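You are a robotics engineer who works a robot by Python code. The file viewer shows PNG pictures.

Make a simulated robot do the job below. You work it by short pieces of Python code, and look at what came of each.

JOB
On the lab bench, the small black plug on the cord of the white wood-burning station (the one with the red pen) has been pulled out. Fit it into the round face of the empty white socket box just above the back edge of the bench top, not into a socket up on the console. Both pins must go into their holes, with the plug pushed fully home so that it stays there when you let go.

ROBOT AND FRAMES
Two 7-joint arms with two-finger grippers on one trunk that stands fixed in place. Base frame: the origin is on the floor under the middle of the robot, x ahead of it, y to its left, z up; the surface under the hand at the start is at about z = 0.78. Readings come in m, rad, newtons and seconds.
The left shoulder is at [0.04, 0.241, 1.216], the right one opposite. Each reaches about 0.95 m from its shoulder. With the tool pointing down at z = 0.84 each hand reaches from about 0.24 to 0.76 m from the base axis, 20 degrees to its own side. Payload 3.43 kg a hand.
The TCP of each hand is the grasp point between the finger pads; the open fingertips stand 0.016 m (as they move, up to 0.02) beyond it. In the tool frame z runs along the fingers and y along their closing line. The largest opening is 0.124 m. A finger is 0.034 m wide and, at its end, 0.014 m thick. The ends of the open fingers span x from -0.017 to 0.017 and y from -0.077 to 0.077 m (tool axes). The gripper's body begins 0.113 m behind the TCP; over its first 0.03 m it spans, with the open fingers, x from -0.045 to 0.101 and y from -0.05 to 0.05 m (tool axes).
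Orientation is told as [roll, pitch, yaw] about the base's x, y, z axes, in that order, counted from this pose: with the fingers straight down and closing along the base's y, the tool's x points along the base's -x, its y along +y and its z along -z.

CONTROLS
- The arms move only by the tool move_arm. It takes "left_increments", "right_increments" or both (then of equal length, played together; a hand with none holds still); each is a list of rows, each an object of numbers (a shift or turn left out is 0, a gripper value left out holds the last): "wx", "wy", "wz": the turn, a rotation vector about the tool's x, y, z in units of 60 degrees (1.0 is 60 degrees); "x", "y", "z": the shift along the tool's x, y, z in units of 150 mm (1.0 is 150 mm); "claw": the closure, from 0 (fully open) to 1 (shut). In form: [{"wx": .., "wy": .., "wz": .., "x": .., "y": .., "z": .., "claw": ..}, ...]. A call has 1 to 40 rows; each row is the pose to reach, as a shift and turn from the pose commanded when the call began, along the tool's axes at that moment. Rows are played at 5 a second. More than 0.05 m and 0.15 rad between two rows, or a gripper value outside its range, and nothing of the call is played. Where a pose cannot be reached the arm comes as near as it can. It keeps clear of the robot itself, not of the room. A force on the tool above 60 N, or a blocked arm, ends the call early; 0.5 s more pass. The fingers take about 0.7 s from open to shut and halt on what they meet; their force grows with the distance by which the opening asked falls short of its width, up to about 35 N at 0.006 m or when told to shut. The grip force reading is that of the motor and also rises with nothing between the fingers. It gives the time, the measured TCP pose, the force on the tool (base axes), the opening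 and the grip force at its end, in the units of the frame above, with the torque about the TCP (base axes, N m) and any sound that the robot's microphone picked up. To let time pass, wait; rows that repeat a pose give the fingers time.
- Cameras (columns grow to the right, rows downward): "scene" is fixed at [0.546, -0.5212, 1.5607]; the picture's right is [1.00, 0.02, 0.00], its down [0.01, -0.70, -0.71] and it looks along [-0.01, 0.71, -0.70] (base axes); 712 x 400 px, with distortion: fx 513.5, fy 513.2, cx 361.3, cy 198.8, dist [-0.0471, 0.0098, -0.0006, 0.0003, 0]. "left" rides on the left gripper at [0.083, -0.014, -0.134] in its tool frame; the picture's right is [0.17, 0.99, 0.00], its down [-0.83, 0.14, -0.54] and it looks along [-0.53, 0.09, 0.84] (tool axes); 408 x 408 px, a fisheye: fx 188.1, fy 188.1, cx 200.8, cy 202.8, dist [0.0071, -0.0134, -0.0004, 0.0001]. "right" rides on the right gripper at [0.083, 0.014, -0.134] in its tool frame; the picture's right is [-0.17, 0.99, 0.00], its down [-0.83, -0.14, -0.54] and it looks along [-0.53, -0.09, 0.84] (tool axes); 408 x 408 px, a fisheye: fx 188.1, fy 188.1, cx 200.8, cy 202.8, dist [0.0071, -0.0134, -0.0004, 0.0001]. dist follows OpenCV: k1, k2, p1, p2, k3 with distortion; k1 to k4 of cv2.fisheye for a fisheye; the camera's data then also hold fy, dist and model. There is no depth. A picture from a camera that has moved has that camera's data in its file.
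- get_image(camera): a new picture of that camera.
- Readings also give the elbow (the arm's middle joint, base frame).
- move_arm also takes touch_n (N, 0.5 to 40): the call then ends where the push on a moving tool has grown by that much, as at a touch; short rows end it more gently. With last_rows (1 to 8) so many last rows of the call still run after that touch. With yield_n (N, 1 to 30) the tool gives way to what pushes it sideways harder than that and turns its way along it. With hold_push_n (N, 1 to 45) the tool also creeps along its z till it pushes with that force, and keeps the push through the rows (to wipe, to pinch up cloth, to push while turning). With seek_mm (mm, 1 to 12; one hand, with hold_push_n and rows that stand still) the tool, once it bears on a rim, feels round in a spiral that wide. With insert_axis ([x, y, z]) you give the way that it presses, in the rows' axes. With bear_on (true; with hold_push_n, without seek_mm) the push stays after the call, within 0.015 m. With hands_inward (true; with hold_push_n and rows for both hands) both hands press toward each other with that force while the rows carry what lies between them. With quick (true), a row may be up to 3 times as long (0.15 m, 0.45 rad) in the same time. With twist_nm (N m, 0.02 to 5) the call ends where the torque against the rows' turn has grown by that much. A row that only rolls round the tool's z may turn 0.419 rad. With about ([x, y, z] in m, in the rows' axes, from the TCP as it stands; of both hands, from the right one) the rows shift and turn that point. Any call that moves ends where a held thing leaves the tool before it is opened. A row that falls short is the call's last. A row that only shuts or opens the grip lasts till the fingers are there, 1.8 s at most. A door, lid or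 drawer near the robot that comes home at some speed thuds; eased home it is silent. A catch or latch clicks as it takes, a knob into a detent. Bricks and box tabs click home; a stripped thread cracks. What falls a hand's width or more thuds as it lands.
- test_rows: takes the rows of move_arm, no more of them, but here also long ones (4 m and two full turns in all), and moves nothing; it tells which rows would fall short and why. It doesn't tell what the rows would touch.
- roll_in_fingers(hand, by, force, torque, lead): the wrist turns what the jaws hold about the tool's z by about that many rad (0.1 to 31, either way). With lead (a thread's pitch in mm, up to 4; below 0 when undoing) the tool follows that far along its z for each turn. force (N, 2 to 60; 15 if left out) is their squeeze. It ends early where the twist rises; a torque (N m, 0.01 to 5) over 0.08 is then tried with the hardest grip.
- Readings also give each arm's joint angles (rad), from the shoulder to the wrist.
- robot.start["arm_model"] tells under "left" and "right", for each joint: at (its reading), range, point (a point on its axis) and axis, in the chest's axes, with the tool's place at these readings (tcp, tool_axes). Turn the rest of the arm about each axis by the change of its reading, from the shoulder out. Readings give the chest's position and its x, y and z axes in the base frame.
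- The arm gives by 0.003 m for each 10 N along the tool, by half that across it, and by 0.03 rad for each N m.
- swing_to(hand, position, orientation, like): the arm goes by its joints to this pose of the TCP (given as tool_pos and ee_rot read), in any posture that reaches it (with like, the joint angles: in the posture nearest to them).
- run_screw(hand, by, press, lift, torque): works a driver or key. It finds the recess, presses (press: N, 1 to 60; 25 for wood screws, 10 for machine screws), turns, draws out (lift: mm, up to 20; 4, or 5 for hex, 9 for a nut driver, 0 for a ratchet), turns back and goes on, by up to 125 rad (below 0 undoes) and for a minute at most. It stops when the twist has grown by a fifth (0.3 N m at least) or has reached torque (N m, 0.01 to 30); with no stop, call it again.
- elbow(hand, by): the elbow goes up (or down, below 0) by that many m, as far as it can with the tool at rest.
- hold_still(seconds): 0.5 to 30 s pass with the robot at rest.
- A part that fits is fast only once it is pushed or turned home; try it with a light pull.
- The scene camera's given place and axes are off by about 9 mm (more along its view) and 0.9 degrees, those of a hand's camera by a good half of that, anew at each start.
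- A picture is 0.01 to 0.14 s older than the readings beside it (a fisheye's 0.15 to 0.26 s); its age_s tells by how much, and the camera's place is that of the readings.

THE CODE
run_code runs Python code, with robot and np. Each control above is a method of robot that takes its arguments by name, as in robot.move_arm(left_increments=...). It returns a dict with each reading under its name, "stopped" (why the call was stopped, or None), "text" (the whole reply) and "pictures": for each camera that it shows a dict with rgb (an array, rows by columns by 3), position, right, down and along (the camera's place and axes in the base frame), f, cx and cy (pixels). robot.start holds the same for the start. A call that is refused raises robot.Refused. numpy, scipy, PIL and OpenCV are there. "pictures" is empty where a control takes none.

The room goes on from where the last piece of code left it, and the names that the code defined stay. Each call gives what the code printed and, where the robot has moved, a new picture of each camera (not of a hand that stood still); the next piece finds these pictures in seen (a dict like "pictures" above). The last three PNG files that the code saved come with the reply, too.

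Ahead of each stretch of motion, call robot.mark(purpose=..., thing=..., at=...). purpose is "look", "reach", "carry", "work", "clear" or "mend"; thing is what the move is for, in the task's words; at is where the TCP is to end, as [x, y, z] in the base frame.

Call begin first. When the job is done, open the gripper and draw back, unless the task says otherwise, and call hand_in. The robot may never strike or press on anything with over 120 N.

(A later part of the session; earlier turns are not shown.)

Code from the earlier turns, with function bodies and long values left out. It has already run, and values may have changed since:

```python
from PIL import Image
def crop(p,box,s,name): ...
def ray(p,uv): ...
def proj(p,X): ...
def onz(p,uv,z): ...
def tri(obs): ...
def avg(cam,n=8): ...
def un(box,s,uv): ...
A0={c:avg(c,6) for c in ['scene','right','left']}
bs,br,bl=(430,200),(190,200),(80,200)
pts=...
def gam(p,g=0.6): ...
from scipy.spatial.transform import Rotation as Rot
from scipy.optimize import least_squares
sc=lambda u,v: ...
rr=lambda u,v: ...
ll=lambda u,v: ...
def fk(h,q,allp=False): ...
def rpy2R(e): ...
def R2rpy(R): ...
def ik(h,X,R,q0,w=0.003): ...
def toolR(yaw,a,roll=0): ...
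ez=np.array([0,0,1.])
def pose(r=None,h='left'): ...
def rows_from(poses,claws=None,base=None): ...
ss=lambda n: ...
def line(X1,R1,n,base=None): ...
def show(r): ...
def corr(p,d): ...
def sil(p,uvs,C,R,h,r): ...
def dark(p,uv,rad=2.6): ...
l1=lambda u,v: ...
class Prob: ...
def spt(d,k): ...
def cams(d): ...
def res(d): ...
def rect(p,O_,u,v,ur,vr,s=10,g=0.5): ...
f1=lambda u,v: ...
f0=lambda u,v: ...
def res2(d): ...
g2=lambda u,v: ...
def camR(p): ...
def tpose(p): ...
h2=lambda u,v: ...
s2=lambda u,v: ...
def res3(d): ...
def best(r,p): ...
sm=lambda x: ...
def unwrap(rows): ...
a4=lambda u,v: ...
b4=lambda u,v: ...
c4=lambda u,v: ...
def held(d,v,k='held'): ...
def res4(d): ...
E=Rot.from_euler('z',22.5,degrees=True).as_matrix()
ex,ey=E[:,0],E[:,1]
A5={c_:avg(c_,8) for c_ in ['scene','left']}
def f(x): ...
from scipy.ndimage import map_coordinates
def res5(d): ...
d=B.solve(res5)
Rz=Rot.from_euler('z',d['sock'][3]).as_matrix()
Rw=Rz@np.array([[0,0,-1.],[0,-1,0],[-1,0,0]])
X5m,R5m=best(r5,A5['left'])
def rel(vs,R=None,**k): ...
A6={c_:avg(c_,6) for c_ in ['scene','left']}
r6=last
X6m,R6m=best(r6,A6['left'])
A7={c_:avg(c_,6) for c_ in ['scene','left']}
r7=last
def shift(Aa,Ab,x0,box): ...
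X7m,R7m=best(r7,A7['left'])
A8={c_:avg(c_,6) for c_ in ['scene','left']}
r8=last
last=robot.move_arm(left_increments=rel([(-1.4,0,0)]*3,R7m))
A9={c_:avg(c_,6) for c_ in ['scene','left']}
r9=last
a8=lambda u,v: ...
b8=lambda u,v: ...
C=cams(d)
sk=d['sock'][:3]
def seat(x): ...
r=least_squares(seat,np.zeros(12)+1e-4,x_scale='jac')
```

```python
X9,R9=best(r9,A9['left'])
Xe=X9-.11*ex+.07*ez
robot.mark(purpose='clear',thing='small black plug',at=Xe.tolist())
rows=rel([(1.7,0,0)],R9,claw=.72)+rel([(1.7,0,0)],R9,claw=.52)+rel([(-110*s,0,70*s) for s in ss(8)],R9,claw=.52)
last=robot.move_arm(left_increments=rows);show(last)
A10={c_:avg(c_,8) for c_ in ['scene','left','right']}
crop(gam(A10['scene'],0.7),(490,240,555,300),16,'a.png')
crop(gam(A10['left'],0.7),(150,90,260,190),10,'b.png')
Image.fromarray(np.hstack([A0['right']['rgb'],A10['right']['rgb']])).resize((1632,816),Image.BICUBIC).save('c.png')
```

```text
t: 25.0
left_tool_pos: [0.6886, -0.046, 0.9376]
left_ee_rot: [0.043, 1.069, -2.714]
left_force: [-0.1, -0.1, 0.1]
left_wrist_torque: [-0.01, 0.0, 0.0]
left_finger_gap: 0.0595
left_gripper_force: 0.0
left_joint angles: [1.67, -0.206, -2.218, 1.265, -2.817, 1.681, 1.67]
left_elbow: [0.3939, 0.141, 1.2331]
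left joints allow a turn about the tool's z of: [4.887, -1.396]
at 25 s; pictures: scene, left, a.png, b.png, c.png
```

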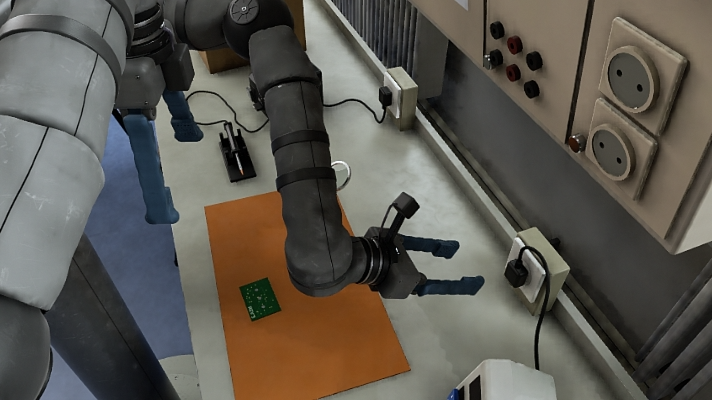

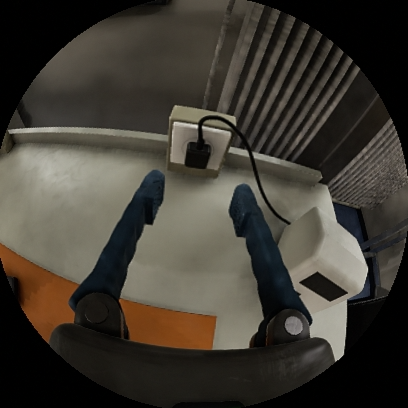

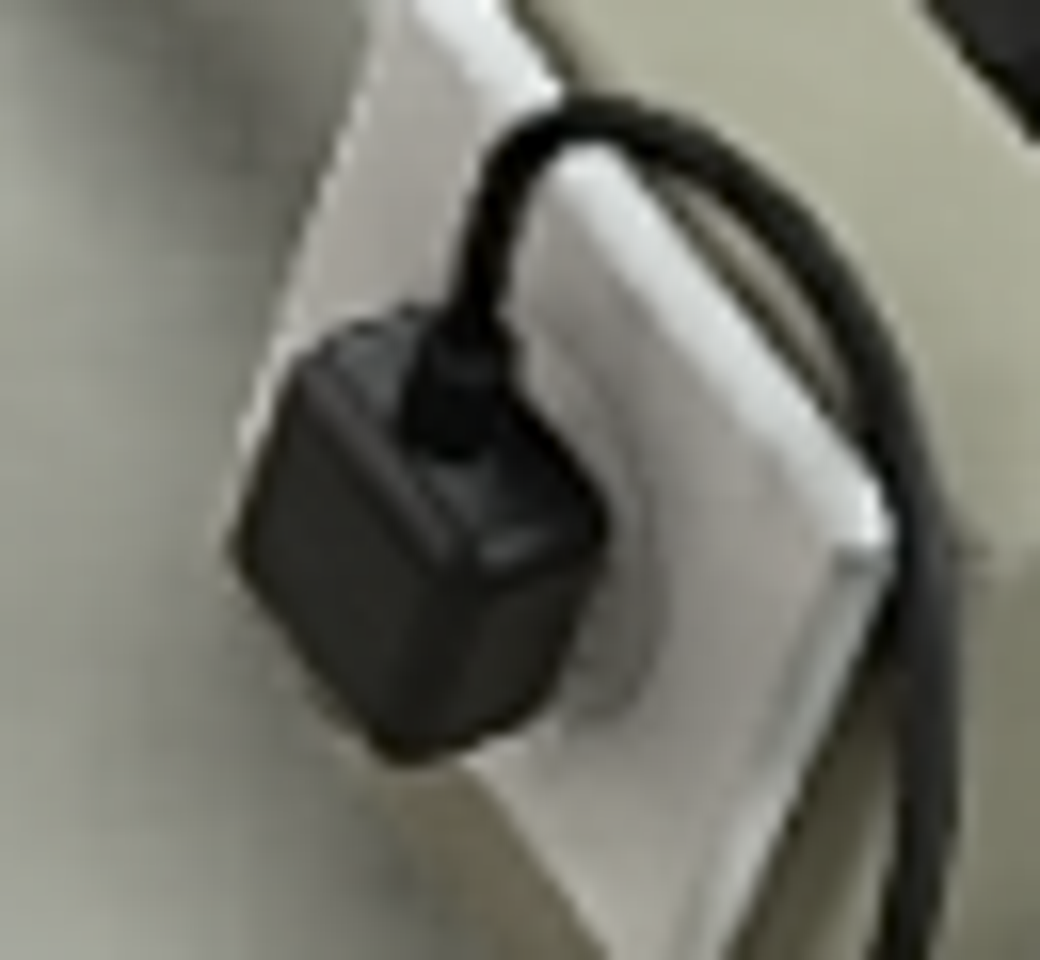

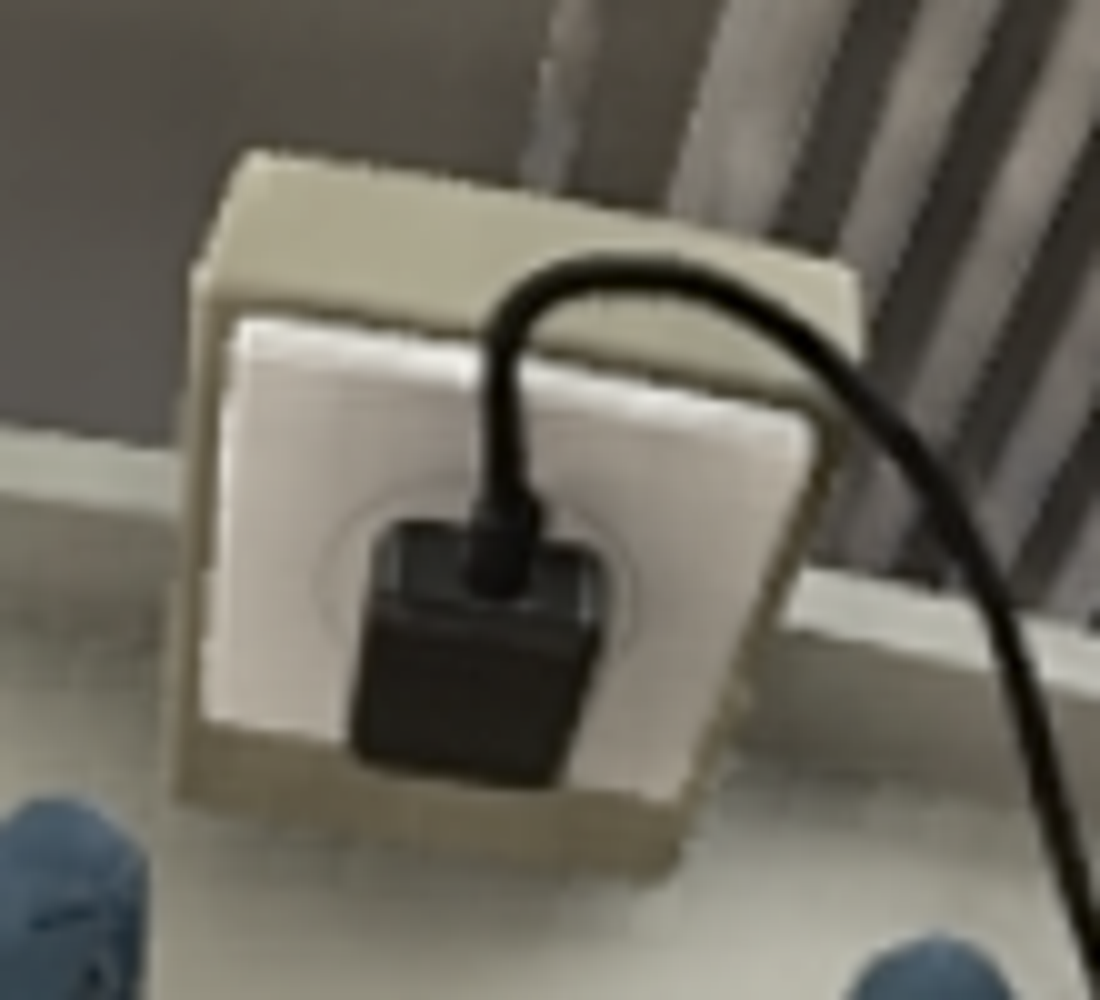

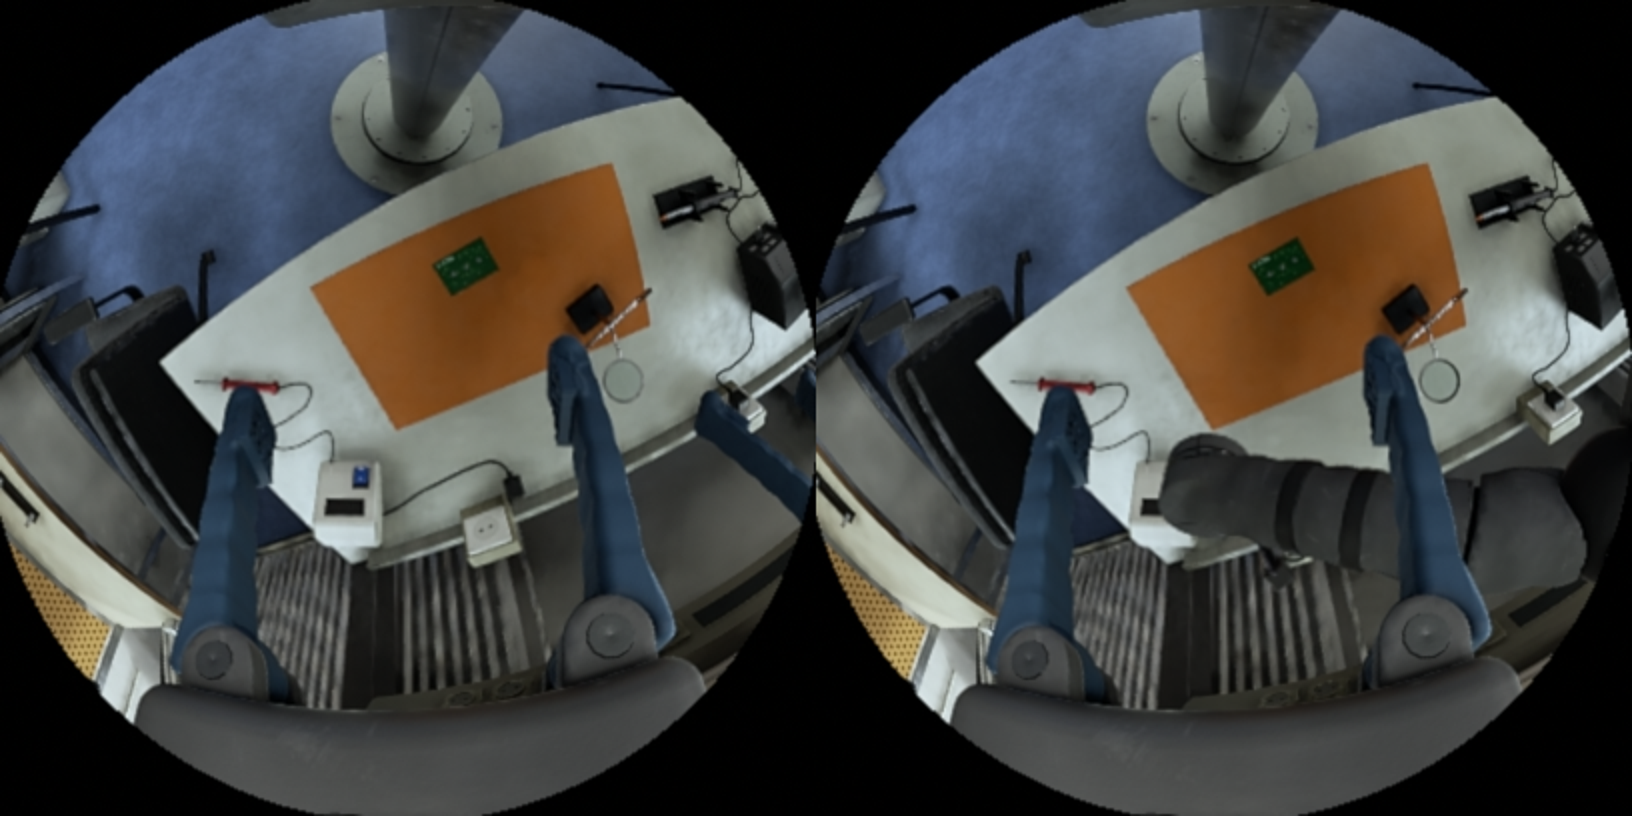

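```python
a9=lambda u,v:un((490,240),16,(u,v));b9=lambda u,v:un((150,90),10,(u,v))
def seat2(x):
    h=d['dim'][:3]+[0,0,x[12]/1000]
    c=sk+Rz@(x[:3]/1000-[h[2],0,0]);R=Rot.from_rotvec(Rz@x[3:6]).as_matrix()@Rw
    cl=corr(A10['left'],d['left']+x[6:12])
    D=ray(cl,[b9(*u) for u in[(320,585),(345,520),(400,482),(590,520),(628,570),(625,635),(338,640)]])@Rz;p=Rz.T@(cl['position']-sk);Q=p+D*(-p[0]/D[:,0])[:,None]
    return np.r_[sil(C['s0'],[a9(*u) for u in[(233,545),(290,650),(350,725),(405,768),(480,747),(535,712),(575,620),(610,525),(570,452),(410,305),(350,325),(295,368),(262,455)]],c,R,h,d['dim'][3])/.3,
      sil(cl,[b9(*u) for u in[(410,519),(378,535),(362,620),(349,730),(365,765),(450,777),(540,788),(580,700),(605,570),(580,539)]],c,R,h,d['dim'][3])/.3,
      (np.linalg.norm(Q,axis=1)-d['cr'][0])/.0006,x[6:9]/.001,x[9:12]/.002,x[1:3]/.5,x[12]/.6]
r=least_squares(seat2,np.zeros(13)+1e-4,x_scale='jac');sd=np.sqrt(np.diag(np.linalg.inv(r.jac.T@r.jac)))
print('face offset mm',r.x[:3],sd[:3],'tilt deg',np.degrees(r.x[3:6]),r.x[12],r.cost)
print('shift since grip',shift(A7,A10,[.1,.1],(512,262,528,274)),'station',shift(A0,A10,[.1,.1],(450,355,495,398)))
```

```text
face offset mm [-2.405  -0.6071  0.2016] [0.4381 0.2202 0.3697] tilt deg [-2.2864  3.7101  0.0928] -0.6718869256283817 7.49299271554559
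shift since grip [-0.124  -0.0316] station [0.0149 0.0083]
at 25 s; pictures: none, as the robot has not moved
```

```python
sh=shift(A5,A9,[10.8,-3.6],(495,264,516,281));print('shift',sh*22)
J=np.array([(proj(C['s0'],sk-.022*ex+.001*e)-proj(C['s0'],sk-.022*ex)) for e in E.T]).T
print('travel x,z',np.linalg.solve(J[:,[0,2]],sh))
p2=lambda u,v:un((360,55),12,(u,v))
def cmp(corners,sils,x0):
    def f(x):
        s=np.array([x[0],x[1],sk[2]]);P=[s+Rz@[d['plate'][2],d['plate'][0]*a,d['plate'][1]*b] for a,b in corners]
        return np.r_[(proj(C['s0'],P)-np.array(list(corners.values()))).ravel(),sil(C['s0'],sils,s-Rz[:,0]*x[2]/1000,Rw,d['dim'][:3]+x[3]/1000,d['dim'][3])]
    r=least_squares(f,[*x0,12,0.1],x_scale='jac');return r.x,np.round(r.fun,1)
print('other',*cmp({(1,1):p2(295,210),(-1,1):p2(470,420),(-1,-1):p2(442,762)},[p2(*u) for u in[(228,420),(226,530),(255,580),(340,608),(378,590),(381,520),(380,455),(345,408),(310,376),(265,383)]],[.59,.52]))
print('ours',*cmp({k:un(bs,6,pts[n][0]) for k,n in[((1,1),'plateTL'),((-1,1),'plateTR'),((-1,-1),'plateBR')]},[a9(*u) for u in[(233,545),(290,650),(350,725),(405,768),(480,747),(535,712),(575,620),(610,525),(570,452),(410,305),(350,325),(295,368),(262,455)]],sk[:2]))
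```

```text
shift [225.426  -87.9074]
travel x,z [20.2505  1.2098]
other [ 0.6018  0.5315 13.1501 -0.1084] [ 0.2 -0.4 -0.4 -0.4  0.1  0.1  0.  -0.1 -0.1 -0.2  0.1 -0.  -0.1 -0.1
  0.2  0.4]
ours [ 0.8162  0.0045 12.7992 -0.0928] [-0.3 -0.5  0.2 -0.1  0.1  0.5 -0.2  0.3 -0.   0.2  0.4 -0.2 -0.2 -0.2
  0.1  0.3  0.4 -0.4 -0.2]
at 25 s; pictures: none, as the robot has not moved
```

Request:
hand_in()

```text
Handed in.
```

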